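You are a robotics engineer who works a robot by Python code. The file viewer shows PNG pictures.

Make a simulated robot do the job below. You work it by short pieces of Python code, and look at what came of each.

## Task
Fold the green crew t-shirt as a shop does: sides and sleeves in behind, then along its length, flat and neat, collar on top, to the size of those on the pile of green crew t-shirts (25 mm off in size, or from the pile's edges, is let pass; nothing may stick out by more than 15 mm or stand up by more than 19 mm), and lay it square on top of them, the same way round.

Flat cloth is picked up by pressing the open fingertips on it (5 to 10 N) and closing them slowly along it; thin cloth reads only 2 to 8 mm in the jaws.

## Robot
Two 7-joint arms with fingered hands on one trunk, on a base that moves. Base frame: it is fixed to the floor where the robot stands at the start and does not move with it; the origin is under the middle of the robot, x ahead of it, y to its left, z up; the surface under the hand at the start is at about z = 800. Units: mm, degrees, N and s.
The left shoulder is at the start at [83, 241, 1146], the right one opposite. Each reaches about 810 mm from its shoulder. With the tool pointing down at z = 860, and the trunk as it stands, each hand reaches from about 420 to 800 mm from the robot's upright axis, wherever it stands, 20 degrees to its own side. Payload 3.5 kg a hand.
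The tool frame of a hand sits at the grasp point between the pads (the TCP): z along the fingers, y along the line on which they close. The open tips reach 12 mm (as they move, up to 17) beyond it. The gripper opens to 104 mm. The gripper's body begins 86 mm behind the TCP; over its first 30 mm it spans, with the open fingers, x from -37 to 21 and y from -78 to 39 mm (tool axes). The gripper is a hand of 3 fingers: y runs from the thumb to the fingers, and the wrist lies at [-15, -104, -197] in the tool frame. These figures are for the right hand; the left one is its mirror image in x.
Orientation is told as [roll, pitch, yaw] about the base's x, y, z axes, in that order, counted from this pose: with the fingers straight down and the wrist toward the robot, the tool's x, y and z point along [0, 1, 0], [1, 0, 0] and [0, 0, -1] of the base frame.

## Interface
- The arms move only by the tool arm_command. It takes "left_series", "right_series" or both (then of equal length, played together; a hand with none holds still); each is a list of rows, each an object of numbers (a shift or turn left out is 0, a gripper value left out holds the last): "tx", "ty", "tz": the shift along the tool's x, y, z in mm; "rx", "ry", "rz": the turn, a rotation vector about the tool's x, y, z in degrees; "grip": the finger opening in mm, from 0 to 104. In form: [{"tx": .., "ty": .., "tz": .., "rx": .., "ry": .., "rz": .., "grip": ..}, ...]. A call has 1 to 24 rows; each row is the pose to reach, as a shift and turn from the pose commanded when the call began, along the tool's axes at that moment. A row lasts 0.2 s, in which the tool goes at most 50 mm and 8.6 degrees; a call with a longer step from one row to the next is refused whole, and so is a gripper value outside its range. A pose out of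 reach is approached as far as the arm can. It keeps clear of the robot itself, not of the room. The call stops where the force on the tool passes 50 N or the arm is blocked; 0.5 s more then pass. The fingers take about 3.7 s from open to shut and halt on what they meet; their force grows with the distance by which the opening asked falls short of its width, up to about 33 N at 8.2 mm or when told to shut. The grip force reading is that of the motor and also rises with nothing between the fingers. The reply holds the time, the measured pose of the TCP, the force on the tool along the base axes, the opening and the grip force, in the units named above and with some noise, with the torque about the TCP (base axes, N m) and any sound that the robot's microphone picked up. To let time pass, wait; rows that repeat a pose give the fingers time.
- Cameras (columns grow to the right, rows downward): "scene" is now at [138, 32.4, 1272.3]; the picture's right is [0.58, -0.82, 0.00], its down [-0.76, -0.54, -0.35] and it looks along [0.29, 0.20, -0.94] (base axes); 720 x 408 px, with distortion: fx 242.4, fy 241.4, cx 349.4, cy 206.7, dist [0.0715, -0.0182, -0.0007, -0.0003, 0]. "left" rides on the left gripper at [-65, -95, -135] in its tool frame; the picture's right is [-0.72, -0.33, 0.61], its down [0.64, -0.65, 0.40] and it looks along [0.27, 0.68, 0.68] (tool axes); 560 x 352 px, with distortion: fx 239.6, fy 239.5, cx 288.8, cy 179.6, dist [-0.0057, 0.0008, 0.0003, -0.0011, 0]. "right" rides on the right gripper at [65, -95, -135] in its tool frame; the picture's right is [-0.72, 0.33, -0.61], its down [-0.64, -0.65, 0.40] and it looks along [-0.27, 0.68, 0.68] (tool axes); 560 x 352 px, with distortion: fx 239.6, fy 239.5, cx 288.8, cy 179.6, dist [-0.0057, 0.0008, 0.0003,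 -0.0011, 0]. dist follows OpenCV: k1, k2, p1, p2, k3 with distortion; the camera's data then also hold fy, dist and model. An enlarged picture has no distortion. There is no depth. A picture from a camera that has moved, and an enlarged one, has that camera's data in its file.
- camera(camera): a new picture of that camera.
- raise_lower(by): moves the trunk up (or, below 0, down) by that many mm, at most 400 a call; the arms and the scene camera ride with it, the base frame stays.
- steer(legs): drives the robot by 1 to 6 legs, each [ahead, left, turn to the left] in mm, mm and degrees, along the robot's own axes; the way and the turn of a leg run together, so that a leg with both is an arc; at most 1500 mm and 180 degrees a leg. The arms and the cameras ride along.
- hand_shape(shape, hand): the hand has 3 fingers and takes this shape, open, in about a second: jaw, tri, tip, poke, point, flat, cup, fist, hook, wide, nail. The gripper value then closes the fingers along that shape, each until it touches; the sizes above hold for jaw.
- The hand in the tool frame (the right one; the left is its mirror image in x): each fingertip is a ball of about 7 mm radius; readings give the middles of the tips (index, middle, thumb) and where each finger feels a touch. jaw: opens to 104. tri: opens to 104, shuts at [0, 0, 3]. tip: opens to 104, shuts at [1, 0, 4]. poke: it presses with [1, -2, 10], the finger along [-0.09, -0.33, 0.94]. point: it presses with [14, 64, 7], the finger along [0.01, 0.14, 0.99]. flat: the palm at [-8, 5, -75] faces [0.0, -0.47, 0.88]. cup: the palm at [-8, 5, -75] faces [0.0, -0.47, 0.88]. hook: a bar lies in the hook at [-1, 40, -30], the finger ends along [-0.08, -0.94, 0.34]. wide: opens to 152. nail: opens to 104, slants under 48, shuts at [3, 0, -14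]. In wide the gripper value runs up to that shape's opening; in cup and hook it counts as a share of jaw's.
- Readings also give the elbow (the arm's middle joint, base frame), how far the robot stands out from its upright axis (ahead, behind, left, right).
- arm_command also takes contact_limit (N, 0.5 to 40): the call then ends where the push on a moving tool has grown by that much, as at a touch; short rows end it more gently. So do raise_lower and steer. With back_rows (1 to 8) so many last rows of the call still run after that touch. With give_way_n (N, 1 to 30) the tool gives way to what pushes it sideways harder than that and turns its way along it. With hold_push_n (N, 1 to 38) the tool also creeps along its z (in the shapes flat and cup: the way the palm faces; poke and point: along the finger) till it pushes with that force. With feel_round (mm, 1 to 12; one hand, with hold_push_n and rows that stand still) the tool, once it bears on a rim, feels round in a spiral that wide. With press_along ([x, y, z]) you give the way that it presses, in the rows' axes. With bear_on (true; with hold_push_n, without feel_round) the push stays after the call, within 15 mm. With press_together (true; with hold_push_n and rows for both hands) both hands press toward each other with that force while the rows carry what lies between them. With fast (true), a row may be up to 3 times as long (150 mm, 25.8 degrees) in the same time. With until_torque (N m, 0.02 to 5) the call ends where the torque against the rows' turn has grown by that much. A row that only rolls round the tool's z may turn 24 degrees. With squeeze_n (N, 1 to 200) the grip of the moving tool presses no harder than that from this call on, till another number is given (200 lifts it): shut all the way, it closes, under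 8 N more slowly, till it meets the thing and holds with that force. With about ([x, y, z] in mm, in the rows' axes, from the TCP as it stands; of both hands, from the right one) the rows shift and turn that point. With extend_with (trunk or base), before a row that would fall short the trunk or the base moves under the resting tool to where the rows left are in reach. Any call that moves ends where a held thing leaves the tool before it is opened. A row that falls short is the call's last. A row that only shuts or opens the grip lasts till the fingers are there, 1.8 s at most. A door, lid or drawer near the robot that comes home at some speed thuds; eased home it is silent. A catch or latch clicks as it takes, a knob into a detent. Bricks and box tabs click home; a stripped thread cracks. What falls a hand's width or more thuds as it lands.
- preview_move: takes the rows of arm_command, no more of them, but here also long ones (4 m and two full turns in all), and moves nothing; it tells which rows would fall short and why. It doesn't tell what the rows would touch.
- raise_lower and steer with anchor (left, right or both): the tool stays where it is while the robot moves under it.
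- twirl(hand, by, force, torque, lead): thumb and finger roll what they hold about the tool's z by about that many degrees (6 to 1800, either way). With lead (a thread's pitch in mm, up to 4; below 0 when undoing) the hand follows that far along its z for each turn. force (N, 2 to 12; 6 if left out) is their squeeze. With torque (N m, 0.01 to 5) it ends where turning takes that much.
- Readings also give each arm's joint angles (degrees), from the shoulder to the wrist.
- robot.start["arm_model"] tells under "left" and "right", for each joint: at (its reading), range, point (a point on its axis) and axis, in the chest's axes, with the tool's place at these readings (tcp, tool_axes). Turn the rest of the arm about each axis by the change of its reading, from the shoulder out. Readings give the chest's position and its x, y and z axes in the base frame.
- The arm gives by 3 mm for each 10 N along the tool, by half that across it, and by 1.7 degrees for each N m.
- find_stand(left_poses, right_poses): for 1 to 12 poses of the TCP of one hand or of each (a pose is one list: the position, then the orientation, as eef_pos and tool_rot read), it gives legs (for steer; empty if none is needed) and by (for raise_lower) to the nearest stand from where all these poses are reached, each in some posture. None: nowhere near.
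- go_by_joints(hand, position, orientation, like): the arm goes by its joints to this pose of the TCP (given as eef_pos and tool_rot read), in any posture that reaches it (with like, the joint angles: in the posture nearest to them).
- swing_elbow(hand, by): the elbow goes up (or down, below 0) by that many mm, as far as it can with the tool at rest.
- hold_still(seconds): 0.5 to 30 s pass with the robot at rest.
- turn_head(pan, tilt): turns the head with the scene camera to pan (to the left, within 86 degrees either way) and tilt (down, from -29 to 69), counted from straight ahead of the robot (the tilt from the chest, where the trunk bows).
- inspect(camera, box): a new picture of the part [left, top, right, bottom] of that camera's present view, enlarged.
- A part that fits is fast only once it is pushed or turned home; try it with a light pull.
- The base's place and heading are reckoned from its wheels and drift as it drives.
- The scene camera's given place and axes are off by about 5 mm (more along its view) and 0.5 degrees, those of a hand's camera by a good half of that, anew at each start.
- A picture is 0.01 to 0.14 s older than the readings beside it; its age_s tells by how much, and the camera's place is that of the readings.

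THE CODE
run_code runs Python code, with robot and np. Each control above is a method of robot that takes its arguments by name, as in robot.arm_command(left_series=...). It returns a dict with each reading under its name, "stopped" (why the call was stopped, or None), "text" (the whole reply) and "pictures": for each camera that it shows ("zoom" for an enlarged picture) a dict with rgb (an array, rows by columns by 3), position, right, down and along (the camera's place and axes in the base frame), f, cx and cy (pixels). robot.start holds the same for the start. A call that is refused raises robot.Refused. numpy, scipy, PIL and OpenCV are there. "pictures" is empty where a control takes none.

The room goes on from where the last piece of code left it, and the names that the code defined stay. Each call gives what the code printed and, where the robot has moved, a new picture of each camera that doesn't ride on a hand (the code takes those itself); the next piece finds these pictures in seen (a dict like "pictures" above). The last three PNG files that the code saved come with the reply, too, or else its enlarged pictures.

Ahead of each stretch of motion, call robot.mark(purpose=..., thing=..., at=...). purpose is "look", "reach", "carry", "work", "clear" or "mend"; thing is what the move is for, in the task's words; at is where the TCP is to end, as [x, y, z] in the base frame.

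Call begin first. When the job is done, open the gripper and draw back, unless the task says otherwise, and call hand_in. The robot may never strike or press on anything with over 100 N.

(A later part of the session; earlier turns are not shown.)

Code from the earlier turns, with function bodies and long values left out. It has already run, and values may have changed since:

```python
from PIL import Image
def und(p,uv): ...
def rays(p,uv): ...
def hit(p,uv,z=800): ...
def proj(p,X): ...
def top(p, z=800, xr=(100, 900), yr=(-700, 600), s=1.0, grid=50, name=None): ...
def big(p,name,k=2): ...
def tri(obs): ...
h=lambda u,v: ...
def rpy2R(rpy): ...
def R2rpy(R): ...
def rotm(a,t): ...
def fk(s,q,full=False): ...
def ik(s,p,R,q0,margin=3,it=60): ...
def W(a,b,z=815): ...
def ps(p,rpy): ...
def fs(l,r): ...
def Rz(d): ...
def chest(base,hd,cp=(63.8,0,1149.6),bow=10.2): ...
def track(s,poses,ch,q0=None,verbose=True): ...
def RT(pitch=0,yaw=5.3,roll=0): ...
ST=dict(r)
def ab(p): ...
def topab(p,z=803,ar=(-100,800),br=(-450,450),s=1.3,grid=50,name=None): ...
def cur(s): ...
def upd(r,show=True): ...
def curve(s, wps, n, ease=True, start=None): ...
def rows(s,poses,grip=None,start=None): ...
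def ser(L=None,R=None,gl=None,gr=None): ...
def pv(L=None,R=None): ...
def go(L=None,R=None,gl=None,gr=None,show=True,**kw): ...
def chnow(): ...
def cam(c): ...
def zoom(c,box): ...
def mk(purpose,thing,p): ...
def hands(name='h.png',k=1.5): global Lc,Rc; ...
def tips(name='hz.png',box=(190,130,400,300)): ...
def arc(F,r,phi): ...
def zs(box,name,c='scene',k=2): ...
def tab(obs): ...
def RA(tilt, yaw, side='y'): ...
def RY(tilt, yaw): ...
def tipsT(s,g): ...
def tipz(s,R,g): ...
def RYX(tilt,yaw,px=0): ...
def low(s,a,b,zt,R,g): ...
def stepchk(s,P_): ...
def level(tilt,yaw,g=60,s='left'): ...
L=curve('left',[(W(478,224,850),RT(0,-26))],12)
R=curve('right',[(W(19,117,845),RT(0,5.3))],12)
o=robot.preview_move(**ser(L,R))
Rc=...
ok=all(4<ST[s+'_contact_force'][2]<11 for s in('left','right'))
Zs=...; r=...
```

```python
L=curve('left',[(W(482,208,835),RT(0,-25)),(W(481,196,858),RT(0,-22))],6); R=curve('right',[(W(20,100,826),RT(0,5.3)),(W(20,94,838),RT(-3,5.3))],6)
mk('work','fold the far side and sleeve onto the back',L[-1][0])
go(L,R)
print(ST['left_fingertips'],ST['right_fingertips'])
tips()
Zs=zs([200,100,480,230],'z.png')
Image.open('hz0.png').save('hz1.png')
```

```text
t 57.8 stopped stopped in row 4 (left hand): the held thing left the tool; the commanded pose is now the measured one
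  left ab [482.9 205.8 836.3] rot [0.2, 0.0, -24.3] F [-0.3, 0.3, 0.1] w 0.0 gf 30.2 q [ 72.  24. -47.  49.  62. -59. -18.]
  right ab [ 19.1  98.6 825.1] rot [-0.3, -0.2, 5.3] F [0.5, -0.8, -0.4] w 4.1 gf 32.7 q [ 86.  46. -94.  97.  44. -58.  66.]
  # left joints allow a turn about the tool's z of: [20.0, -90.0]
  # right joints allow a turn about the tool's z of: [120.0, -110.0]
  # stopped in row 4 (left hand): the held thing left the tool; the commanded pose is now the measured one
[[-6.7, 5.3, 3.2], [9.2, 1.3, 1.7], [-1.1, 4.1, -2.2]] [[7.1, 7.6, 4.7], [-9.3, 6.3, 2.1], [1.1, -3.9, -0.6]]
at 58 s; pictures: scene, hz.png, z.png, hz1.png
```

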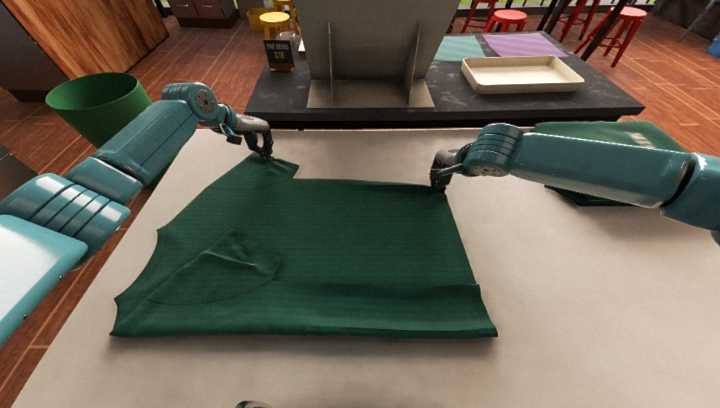

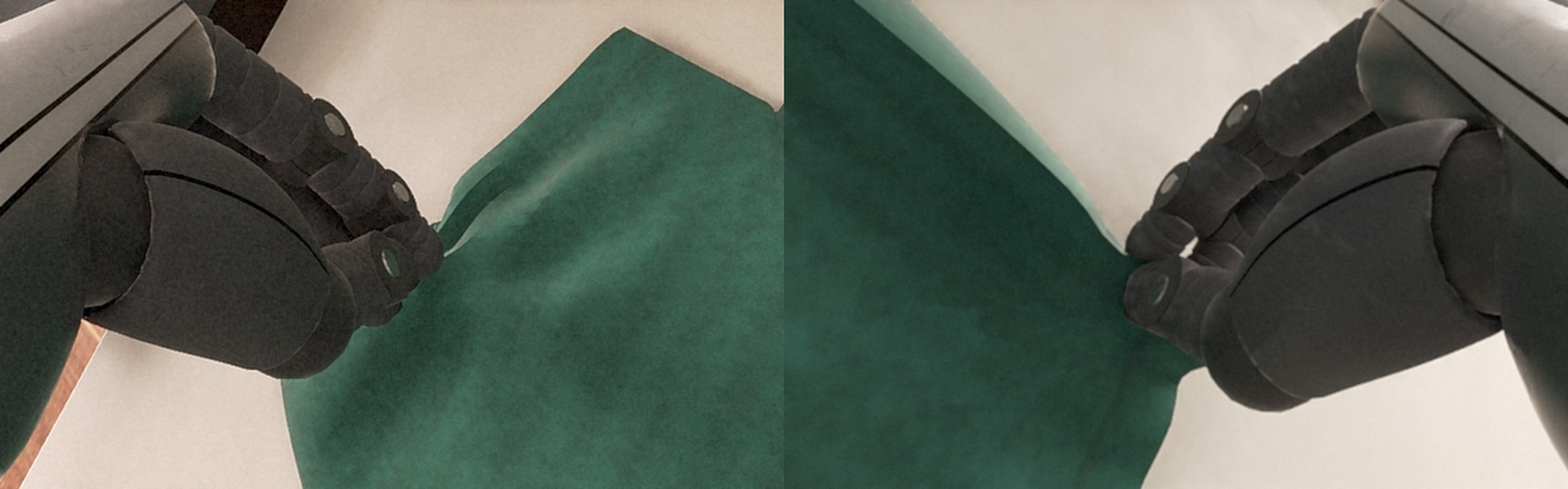

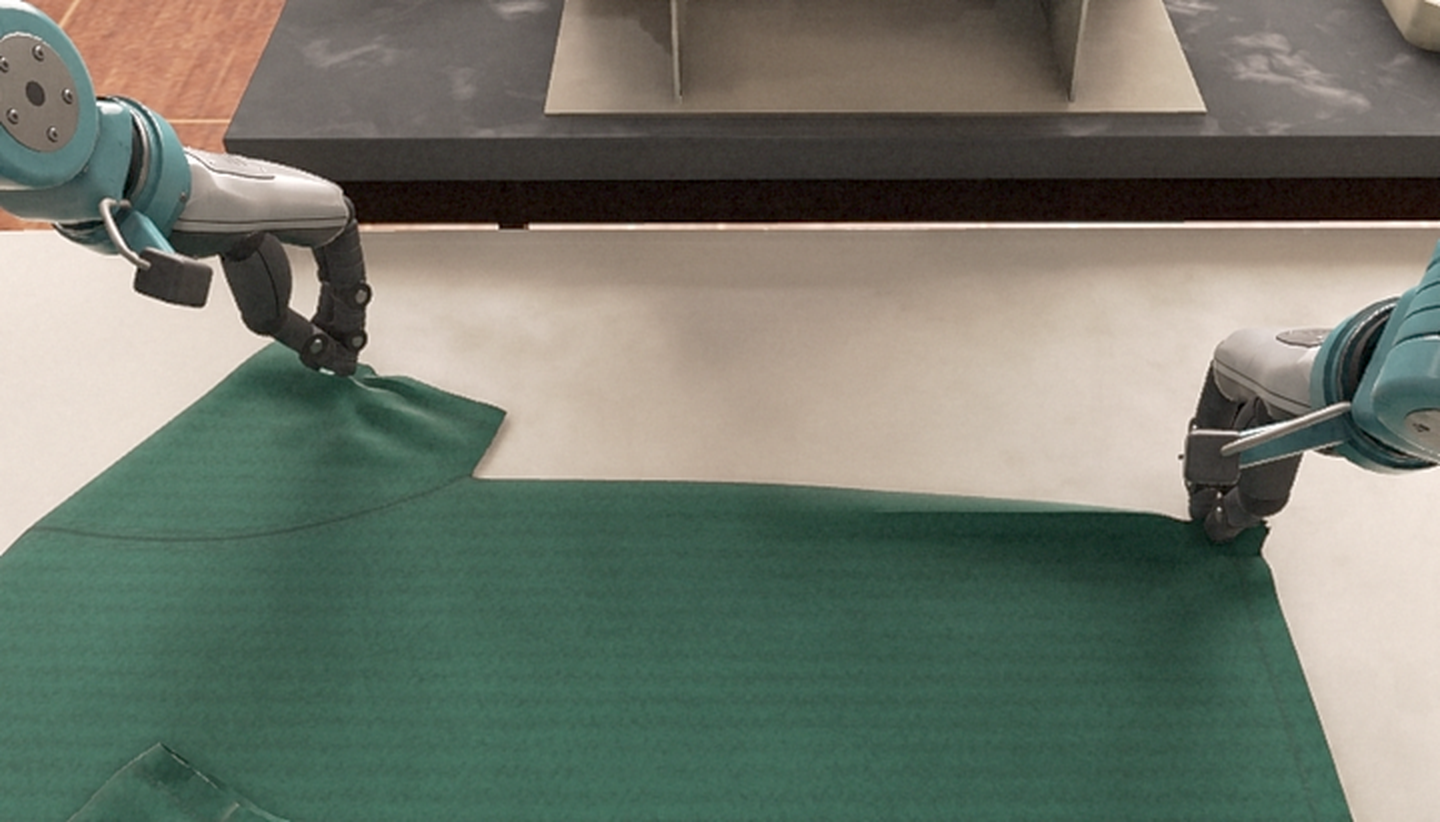

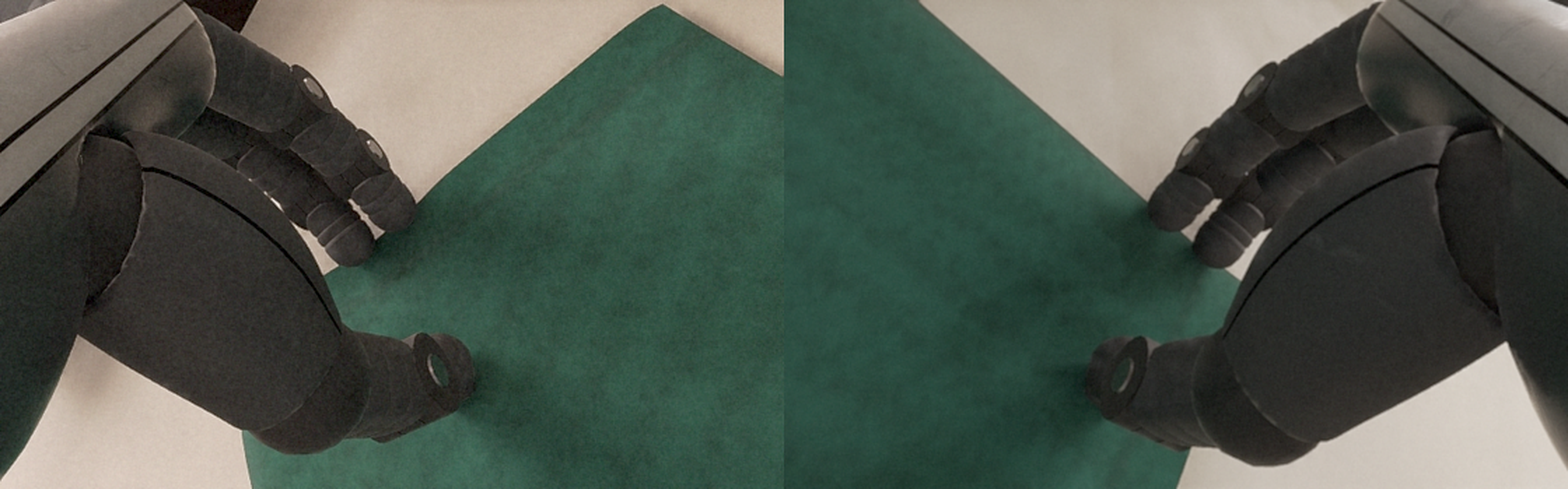

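```python
mk('mend','far sleeve of the green crew t-shirt',W(480,214,836))
L=curve('left',[(W(480,213,836),RT(0,-26))],8)
go(L,None,42)
Lc=cam('left')
topab(Lc,z=806,ar=(370,600),br=(120,320),s=4,grid=10,name='t.png')
zs([190,100,420,320],'z.png','left')
```

```text
t 59.6 stopped None
  left ab [480.  212.9 836.3] rot [0.2, 0.1, -25.9] F [0.0, 0.2, 0.1] w 41.6 gf 0.0 q [ 74.  21. -46.  43.  63. -58. -24.]
  right ab [ 19.1  98.6 825.1] rot [-0.2, -0.2, 5.3] F [0.0, -0.4, -0.1] w 4.1 gf 33.0 q [ 86.  46. -94.  97.  44. -58.  66.]
  # left joints allow a turn about the tool's z of: [10.0, -90.0]
at 60 s; pictures: scene, t.png, z.png
```

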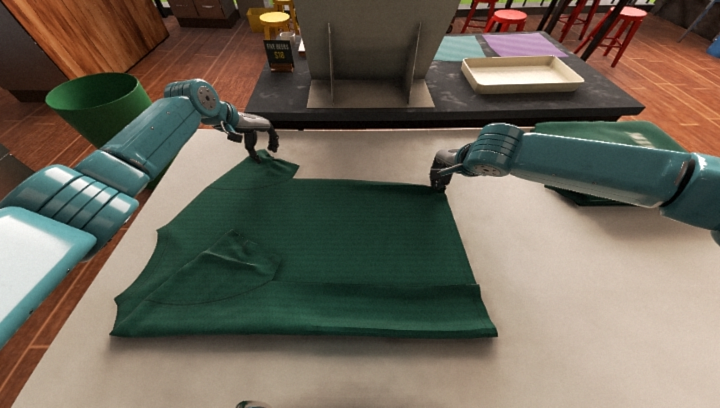

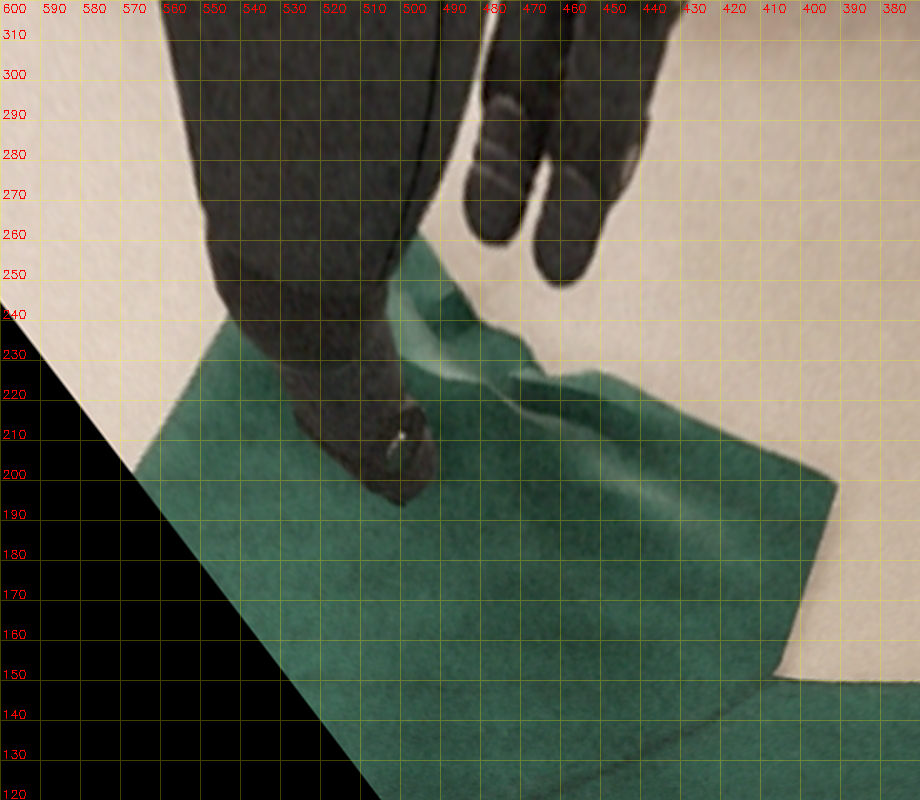

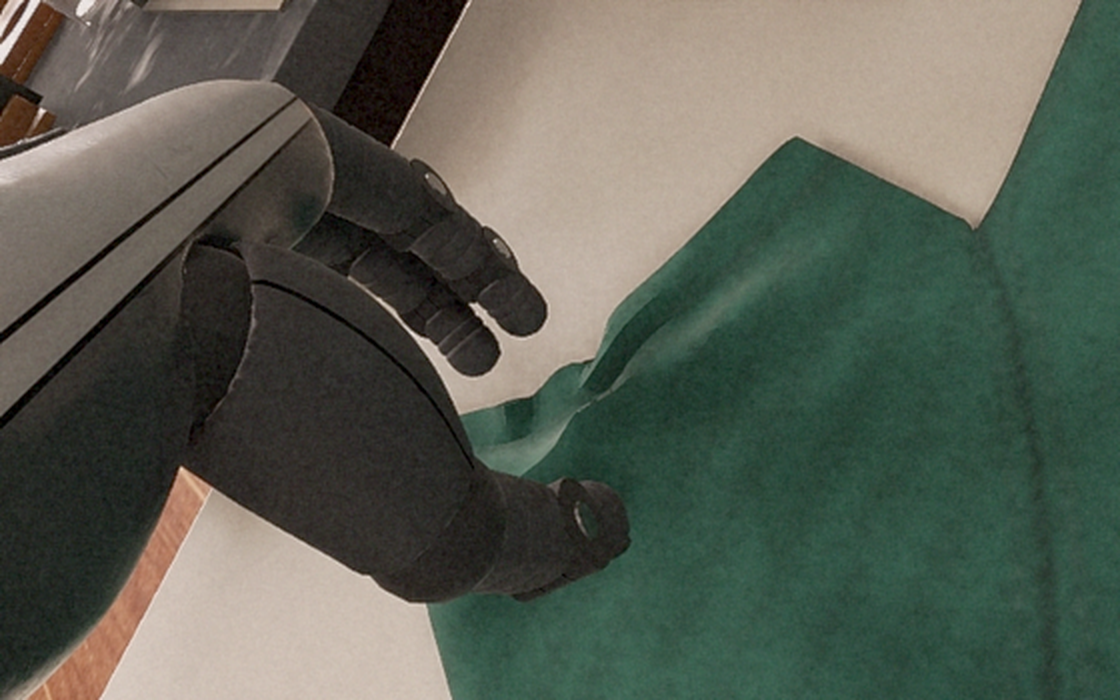

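```python
mk('mend','far sleeve of the green crew t-shirt',W(486,198,813))
go(curve('left',[(W(485,201,830),RT(0,-26)),(W(486,198,820),RT(0,-26))],4),None,show=False)
r=robot.arm_command(left_series=[{}]*6,hold_push_n=7); upd(r)
z0=zs([190,100,420,320],'z0.png','left')
if 4<ST['left_contact_force'][2]<11:
    gs=[38,35,32,29,26,23,20,17,14,11,8,4,0,0]
    rr=[{'grip':x,'ty':-min(9,(42-x)/3.5)} for x in gs]
    r=robot.arm_command(left_series=rr,hold_push_n=7,squeeze_n=20); upd(r)
    print(ST['left_fingertips'])
    zs([190,100,420,320],'z1.png','left')
    Zs=zoom('scene',[60,60,560,380]); topab(Zs,name='t.png',br=(-300,400))
```

```text
t 62.4 stopped None
  left ab [485.5 198.5 813.5] rot [-0.2, -0.5, -26.3] F [-0.2, 0.5, 6.1] w 43.2 gf 0.0 q [ 70.  24. -46.  48.  64. -57. -23.]
  right ab [ 19.2  98.3 825.1] rot [-0.2, -0.2, 5.3] F [0.4, -0.6, -0.3] w 4.1 gf 32.8 q [ 86.  46. -94.  97.  44. -58.  66.]
  # left joints allow a turn about the tool's z of: [10.0, -90.0]
t 67.6 stopped None
  left ab [490.3 191.6 812.8] rot [-0.2, -0.6, -26.3] F [1.1, 0.6, 7.0] w 8.1 gf 20.4 q [ 68.  26. -45.  52.  63. -57. -22.]
  right ab [ 19.   98.3 825.4] rot [-0.2, -0.3, 5.3] F [0.4, -0.5, -0.4] w 4.1 gf 33.4 q [ 86.  46. -94.  97.  44. -58.  66.]
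  # left joints allow a turn about the tool's z of: [20.0, -100.0]
[[-6.6, 10.5, 2.8], [10.4, 9.2, 2.9], [-1.7, -7.2, 1.1]]
at 68 s; pictures: scene, z0.png, z1.png, t.png
```

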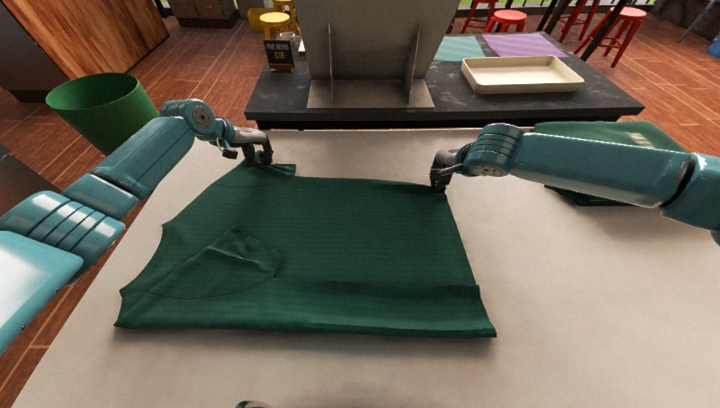

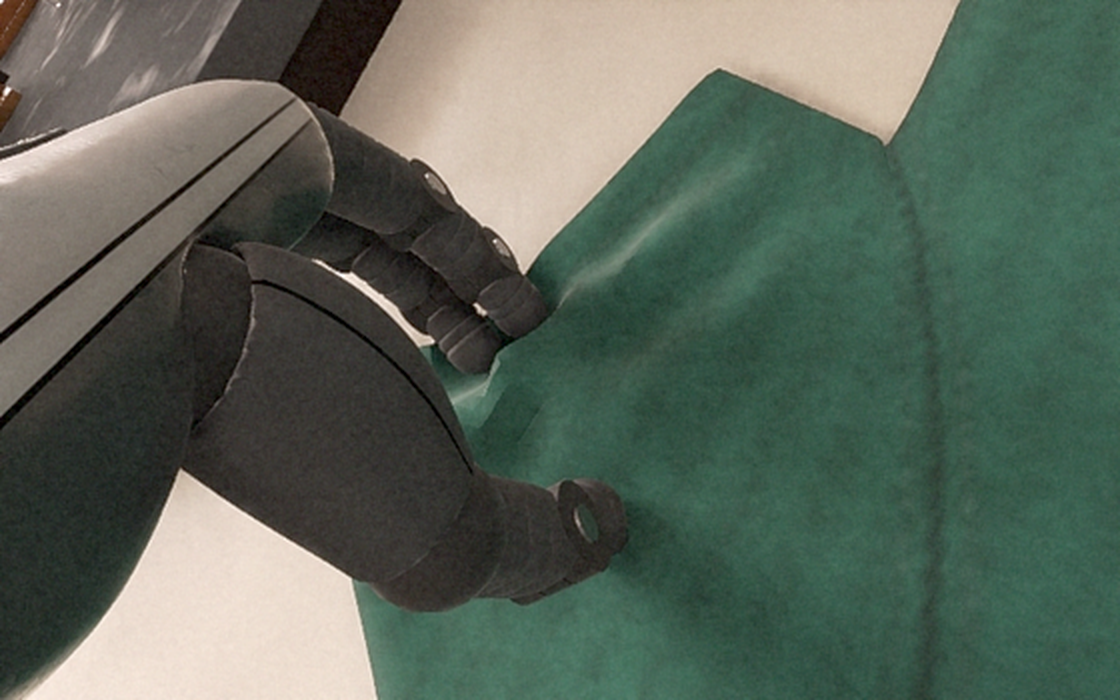

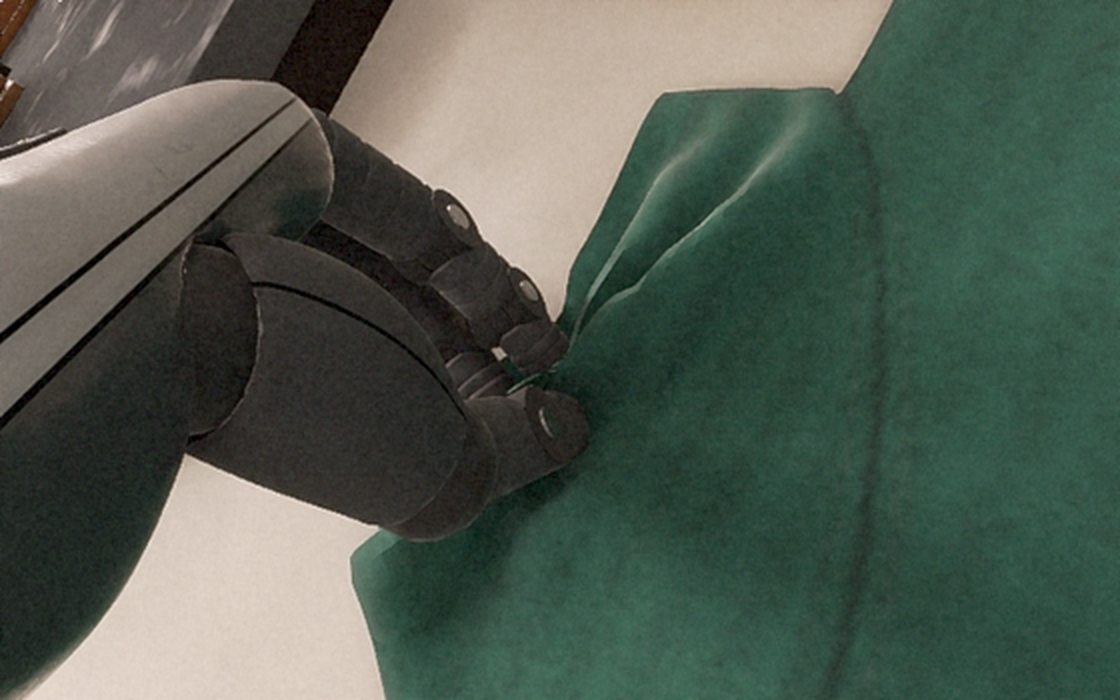

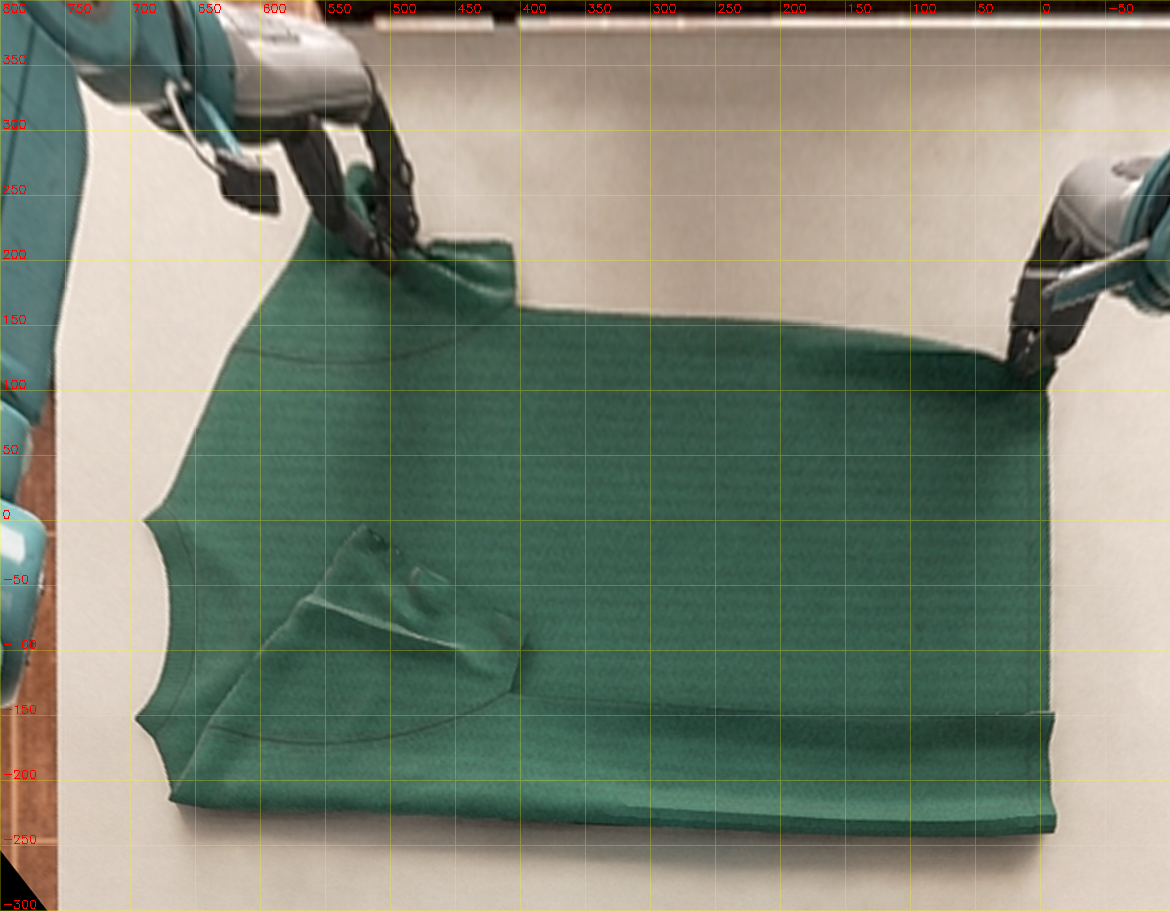

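```python
L=curve('left',[(W(490,188,835),RT(0,-25)),(W(490,160,866),RT(-3,-20)),(W(493,90,872),RT(-8,-2)),(W(497,10,860),RT(-8,16)),(W(500,-42,840),RT(-5,24))],22)
R=curve('right',[(W(19,92,838),RT(-3,5)),(W(19,70,850),RT(-8,5)),(W(20,35,850),RT(-14,4)),(W(21,2,832),RT(-20,4))],22)
o=robot.preview_move(**ser(L,R)); print(o['text'].split('\n')[0])
if 'every row' in o['text']:
    mk('work','fold the far side and sleeve onto the back',L[-1][0])
    go(L,R)
    hands()
    Zs=zs([60,100,560,380],'z.png'); topab(Zs,name='t.png',br=(-300,300))
```

```text
every row is in reach
t 72.4 stopped None
  left ab [499.9 -43.2 837.5] rot [0.5, -4.6, 24.1] F [0.9, -0.2, 0.1] w 6.2 gf 20.0 q [ 33.  48. -41. 134.  13. -98.  70.]
  right ab [ 21.1   2.6 831.8] rot [-0.1, -19.9, 4.0] F [-0.1, 0.0, 0.1] w 4.1 gf 33.1 q [ 72.  60. -96. 129.   0. -70.  94.]
  # left joints allow a turn about the tool's z of: [260.0, -20.0]
  # right joints allow a turn about the tool's z of: [90.0, -70.0]
at 73 s; pictures: scene, h.png, z.png, t.png
```

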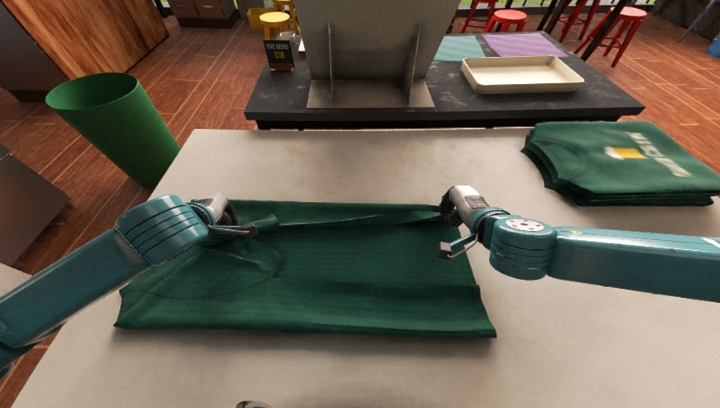

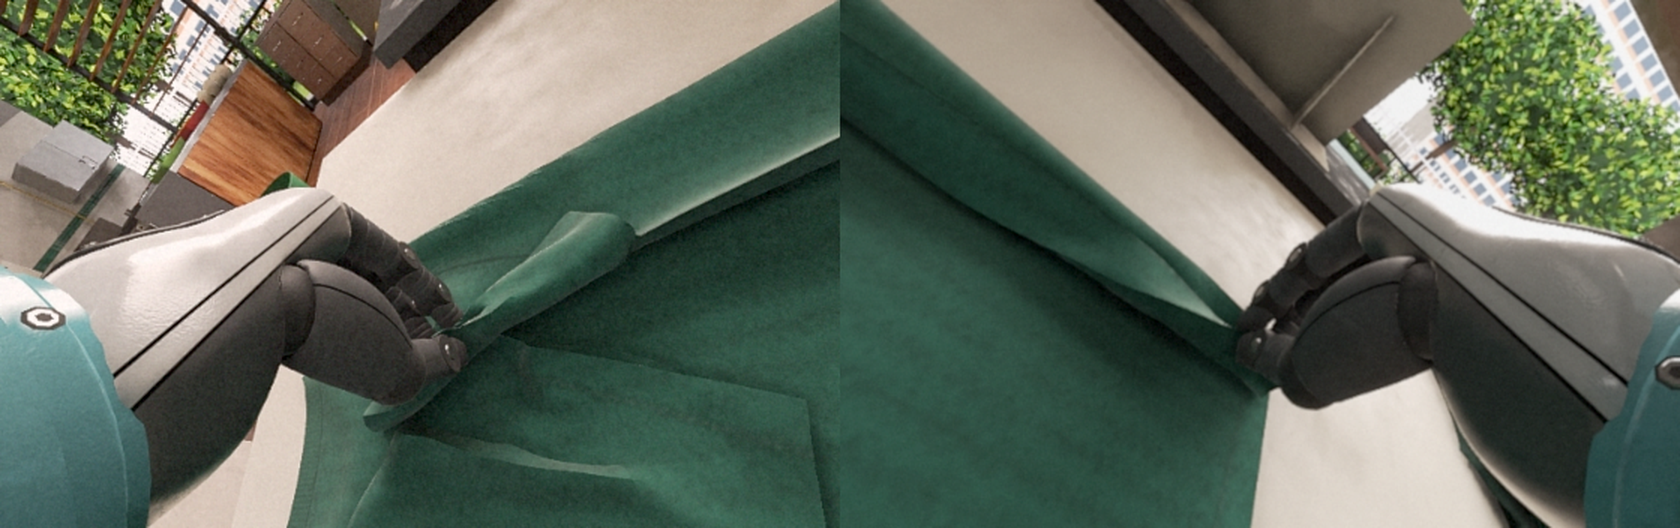

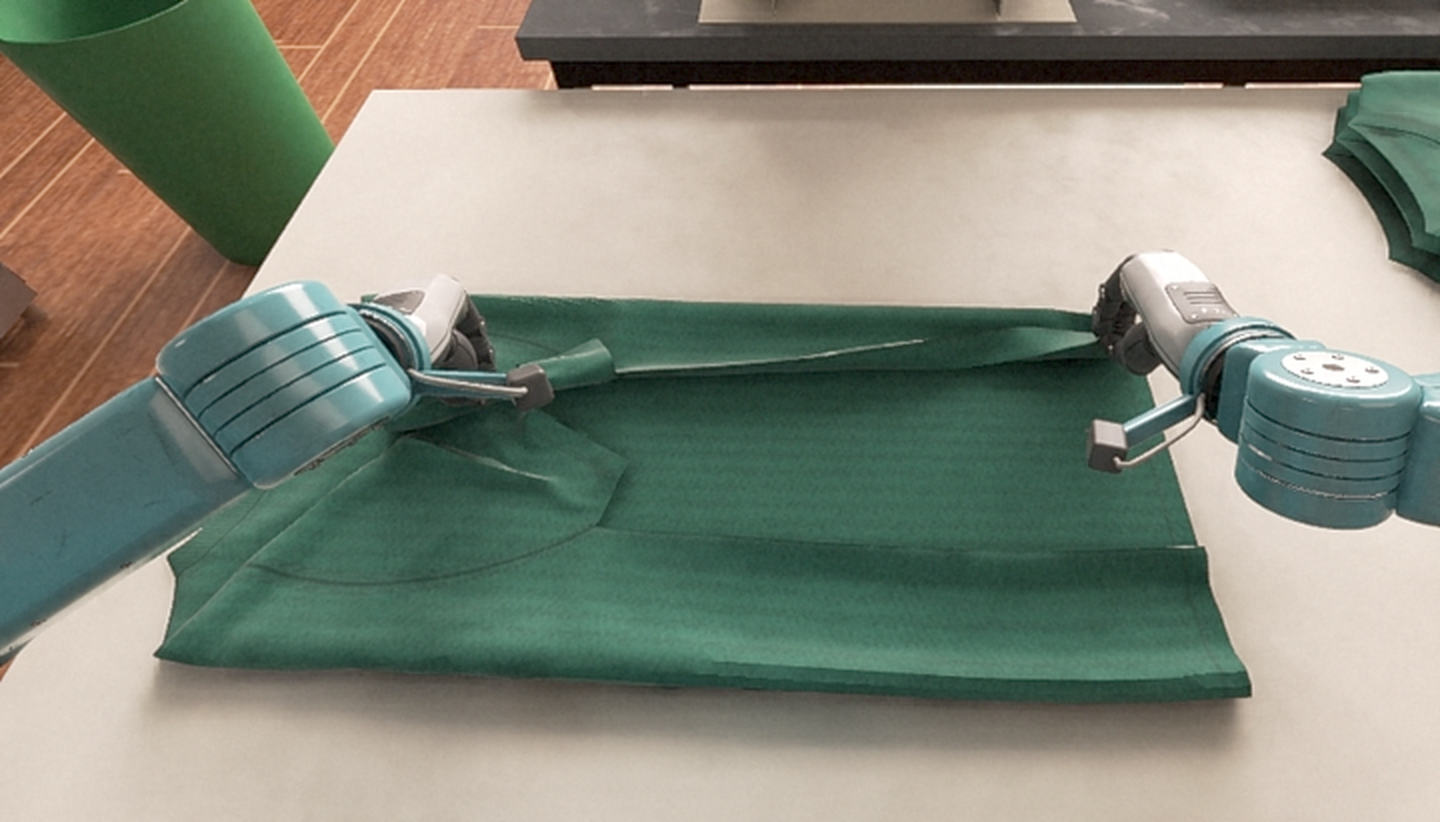

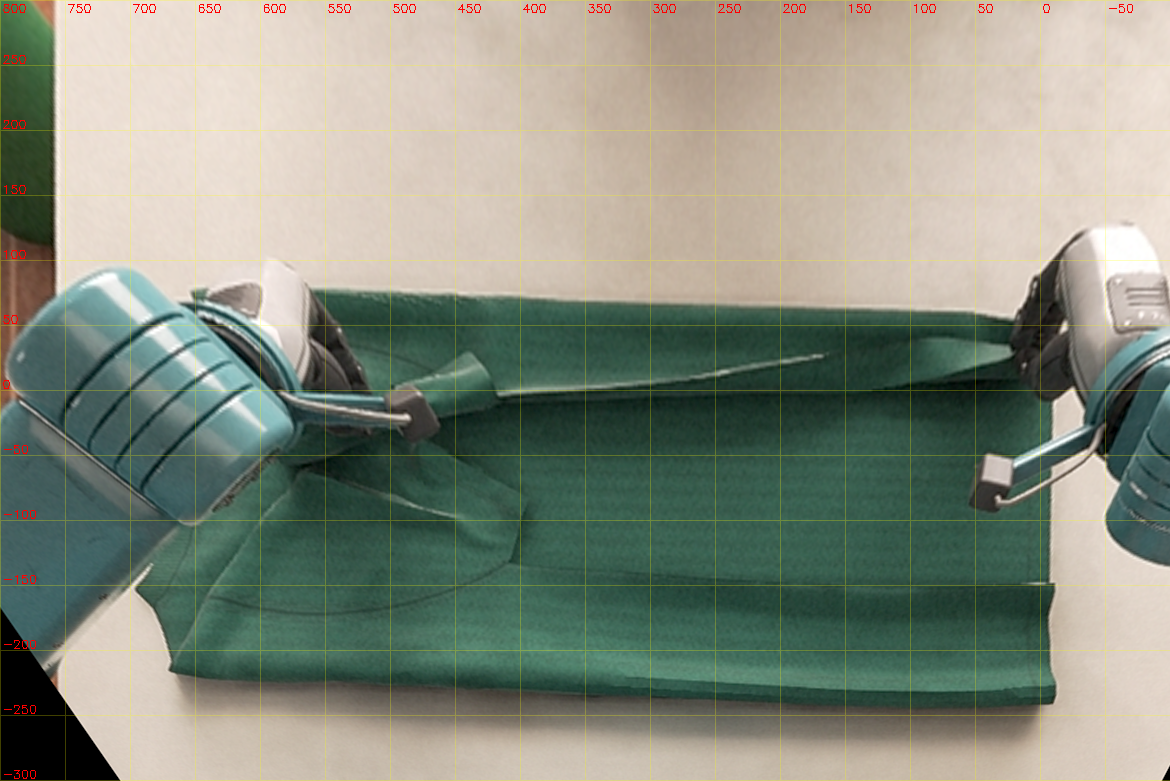

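```python
L=curve('left',[(W(501,-52,833),RT(-3,24))],3); R=curve('right',[(W(21,-8,829),RT(-18,4))],3)
L+=curve('left',[(W(501,-54,834),RT(0,22))],5,ease=False,start=L[-1]); R+=curve('right',[(W(21,-10,832),RT(-8,4))],5,ease=False,start=R[-1])
L+=curve('left',[(W(502,-45,862),RT(0,10)),(W(505,-5,872),RT(0,-30)),(W(506,12,866),RT(0,-55))],13,start=L[-1]); R+=curve('right',[(W(22,-8,850),RT(5,4)),(W(24,-6,862),RT(20,4))],13,start=R[-1])
gl=[None]*3+[10,16,22,28,34]+list(np.linspace(39,60,5))+[60]*8
gr=[None]*3+[10,16,22,28,34]+[40]*13
print(stepchk('left',L))
o=robot.preview_move(**ser(L,R)); print(o['text'].split('\n')[0])
if 'every row' in o['text']:
    mk('clear','far side of the green crew t-shirt',L[-1][0])
    go(L,R,gl,gr)
    hands()
    Zs=zs([60,100,560,380],'z.png'); topab(Zs,name='t.png',br=(-300,300))
```

```text
(np.float64(9.556257219414622), np.float64(7.9030865406853135))
every row is in reach
t 78.0 stopped None
  left ab [505.7  11.8 865.5] rot [0.0, -0.3, -55.1] F [0.0, -0.2, 0.8] w 58.0 gf 0.0 q [ 50.  55. -38. 101.  84. -69. -31.]
  right ab [ 25.   -6.  862.7] rot [0.2, 19.9, 4.1] F [-0.2, -1.1, 0.7] w 38.6 gf 0.2 q [ 90.  51. -89. 109.  67. -77.  61.]
  # left joints allow a turn about the tool's z of: [150.0, -180.0]
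  # right joints allow a turn about the tool's z of: [140.0, -140.0]
at 78 s; pictures: scene, h.png, z.png, t.png
```

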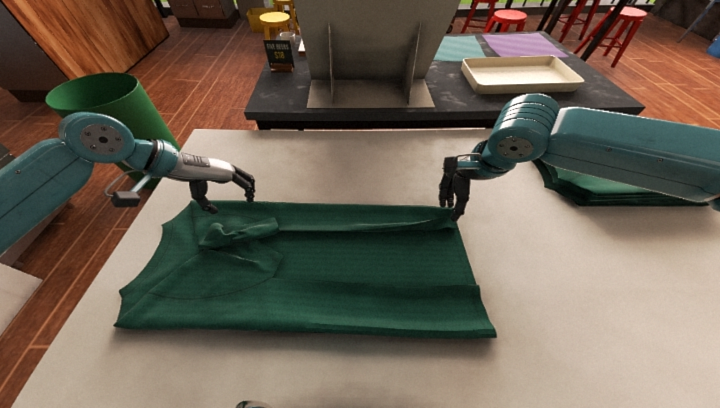

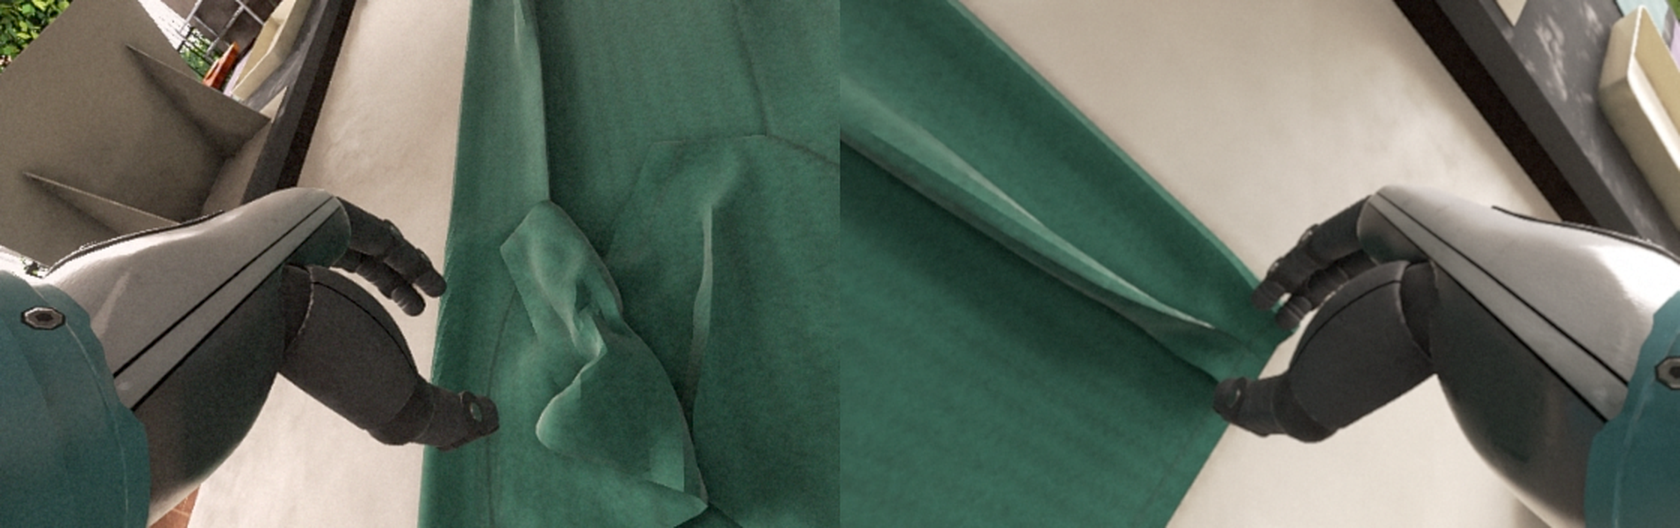

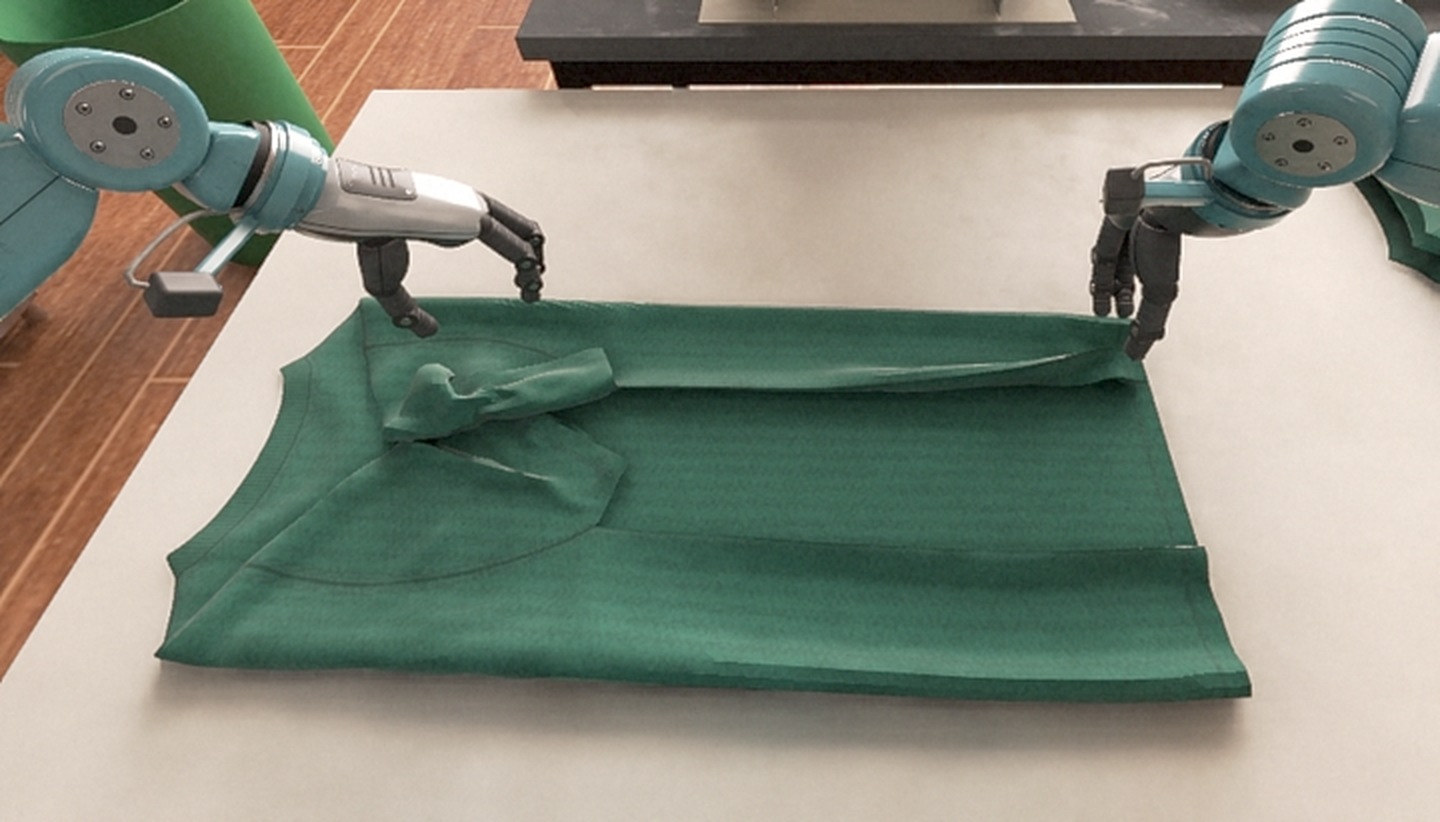

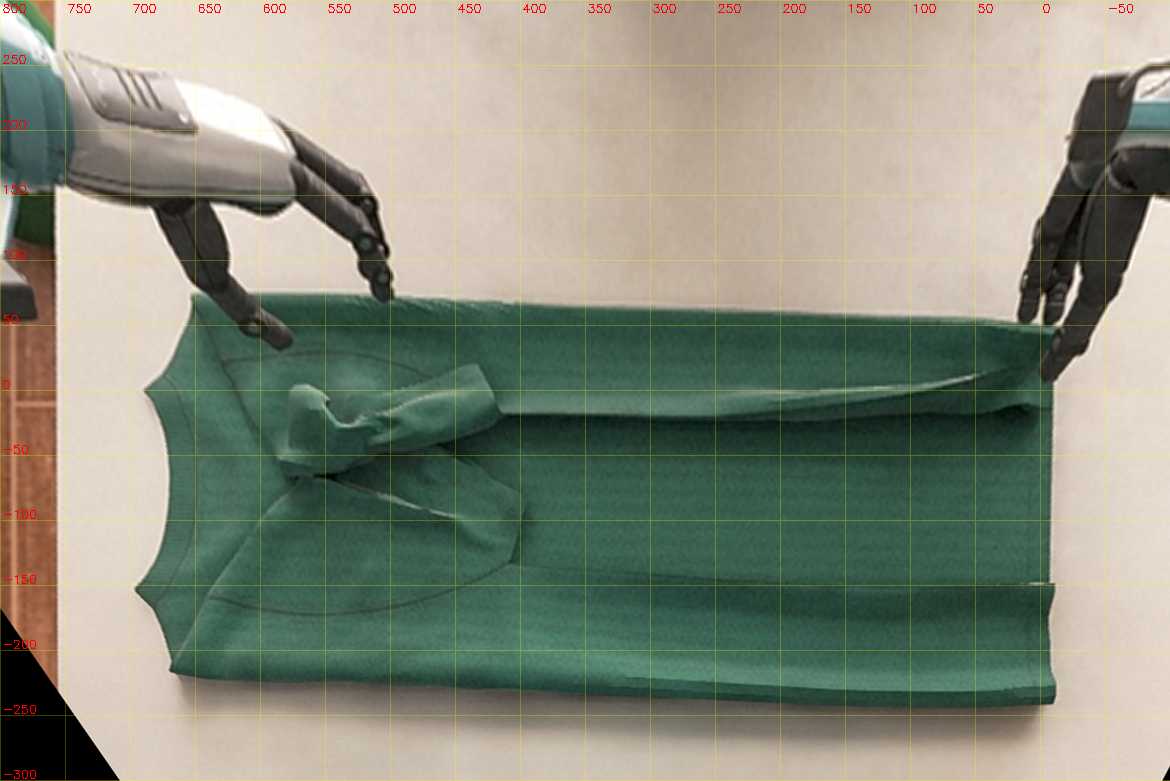

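```python
Za=zs([185,195,295,262],'z.png')
Zb=zs([300,110,500,352],'z2.png','left')
topab(Rc,z=820,ar=(-40,240),br=(-70,90),s=4,grid=10,name='t.png')
```

```text
at 78 s; pictures: z.png, z2.png, t.png
```

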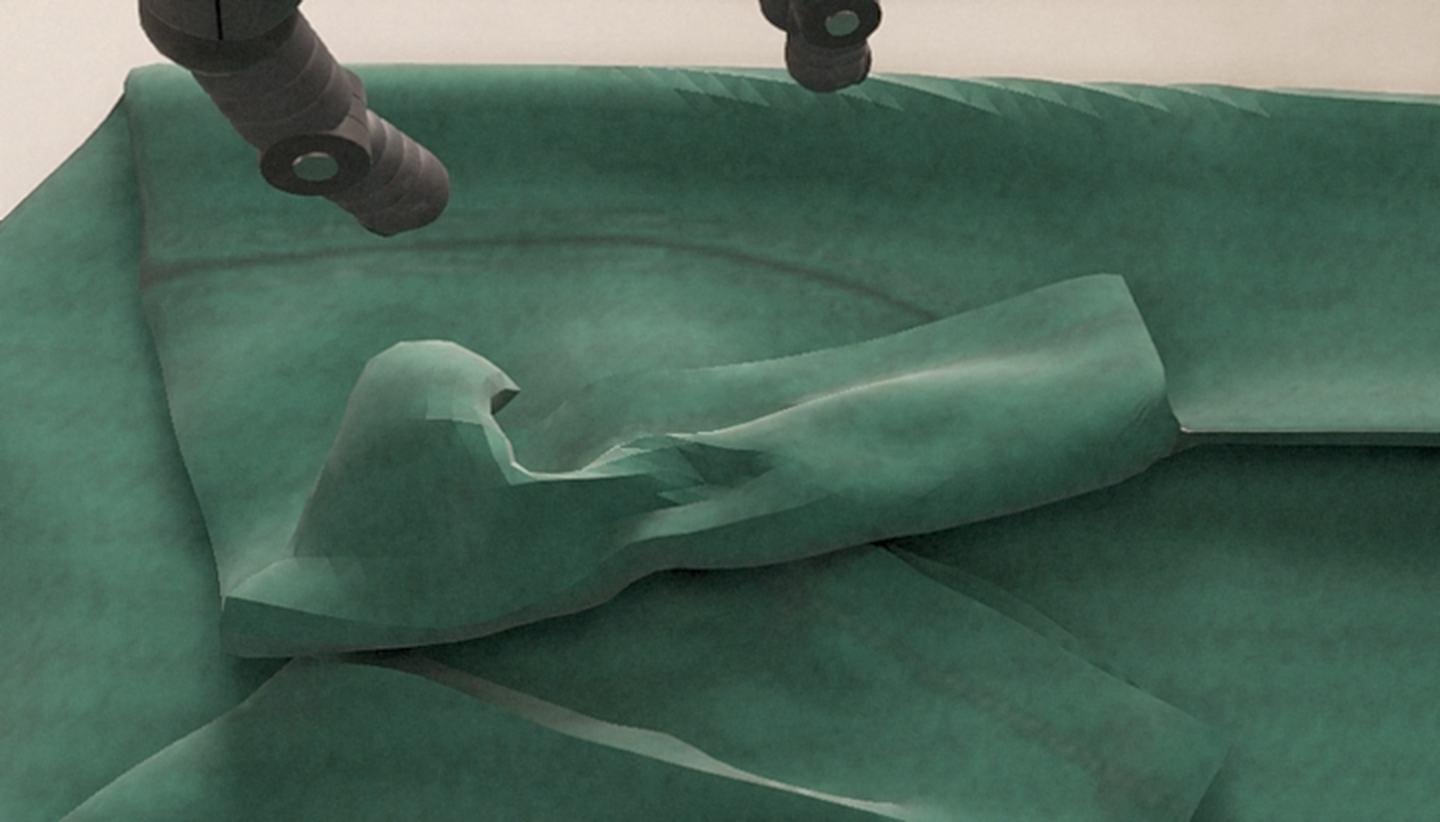

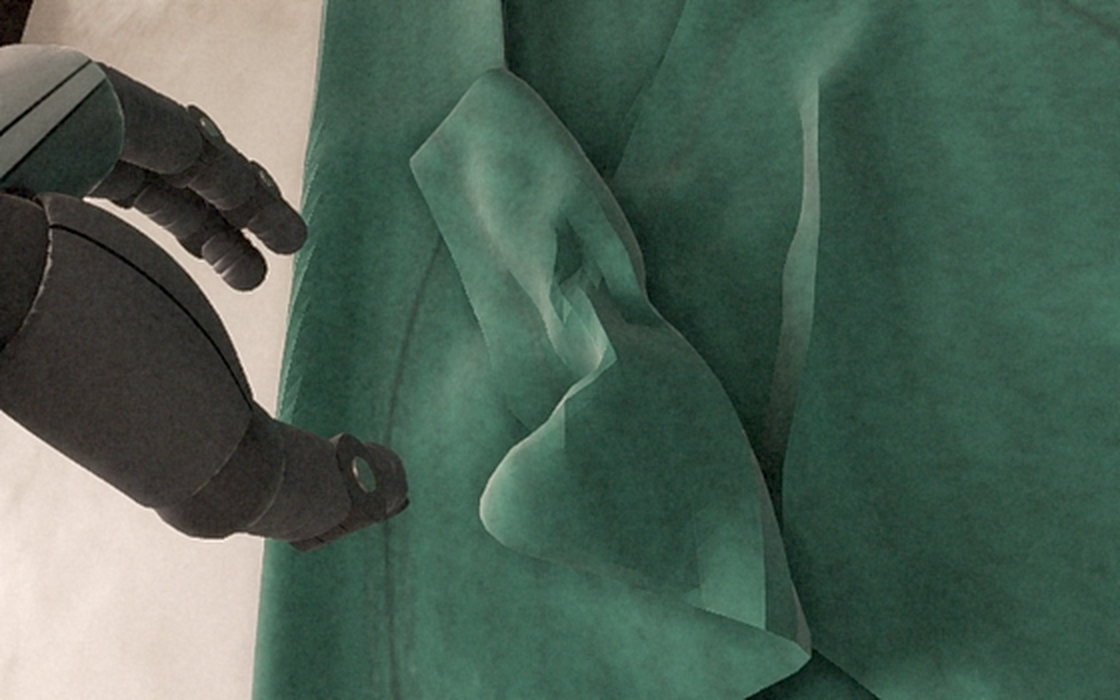

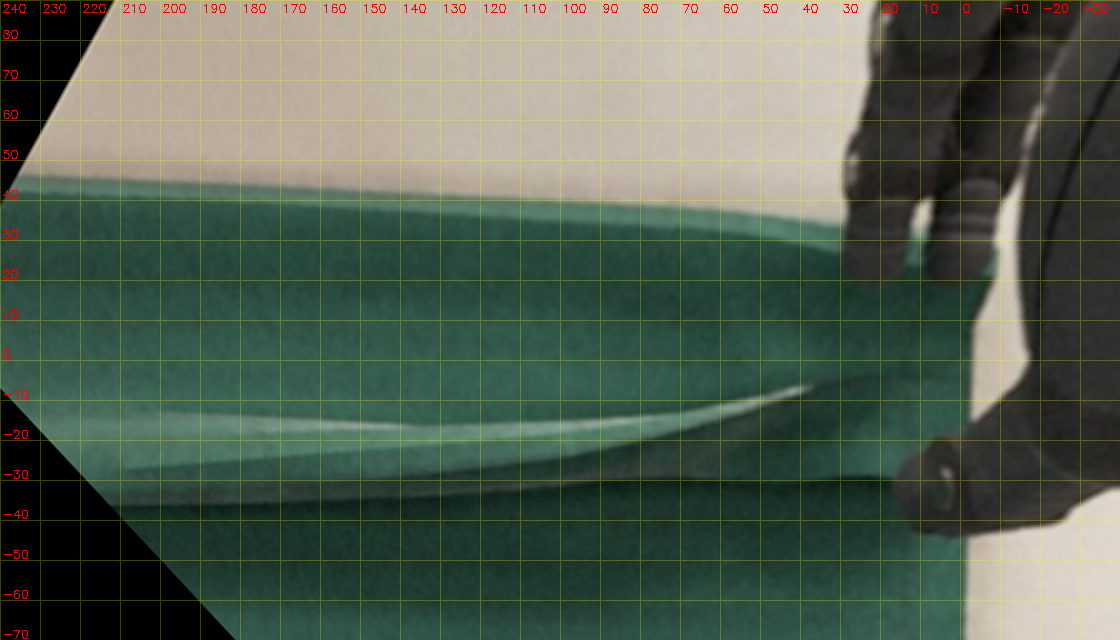

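```python
print('low corner',tab([(Za,h(1120,275)),(Zb,h(411,161))]))
print('tip',tab([(Za,h(420,342)),(Zb,h(482,515))]))
print('crest',tab([(Za,h(225,598)),(Zb,h(810,655))]))
print('armpit',tab([(Za,h(1182,430)),(Zb,h(505,68))]))
Rl=RT(0,-62); Rp=RT(20,4)
La=curve('left',[low('left',508,14,835,Rl,60),low('left',508,12,813,Rl,60)],8)
Ra=curve('right',[low('right',150,-8,842,Rp,40),low('right',205,-14,830,Rp,40),low('right',200,-16,812,Rp,40)],8)
Lb=curve('left',[low('left',502,-40,815,Rl,60),low('left',490,-128,818,RT(0,-65),60),low('left',488,-140,850,RT(0,-65),60)],16,start=La[-1])
Rb=curve('right',[low('right',100,-24,811,Rp,40),low('right',45,-36,811,Rp,40),low('right',22,-85,811,Rp,40),low('right',20,-98,840,Rp,40)],16,start=Ra[-1])
print(stepchk('right',Ra+Rb))
o=robot.preview_move(**ser(La+Lb,Ra+Rb)); print(o['text'].split('\n')[0])
```

```text
low corner (array([428.,  10., 814.]), [0.9, 0.9])
tip (array([544., -21., 840.]), [0.2, 0.2])
crest (array([563., -75., 837.]), [1.8, 1.8])
armpit (array([408., -29., 820.]), [0.2, 0.2])
(np.float64(35.79471516425295), np.float64(0.05451550200604897))
every row is in reach
at 78 s; pictures: scene
```

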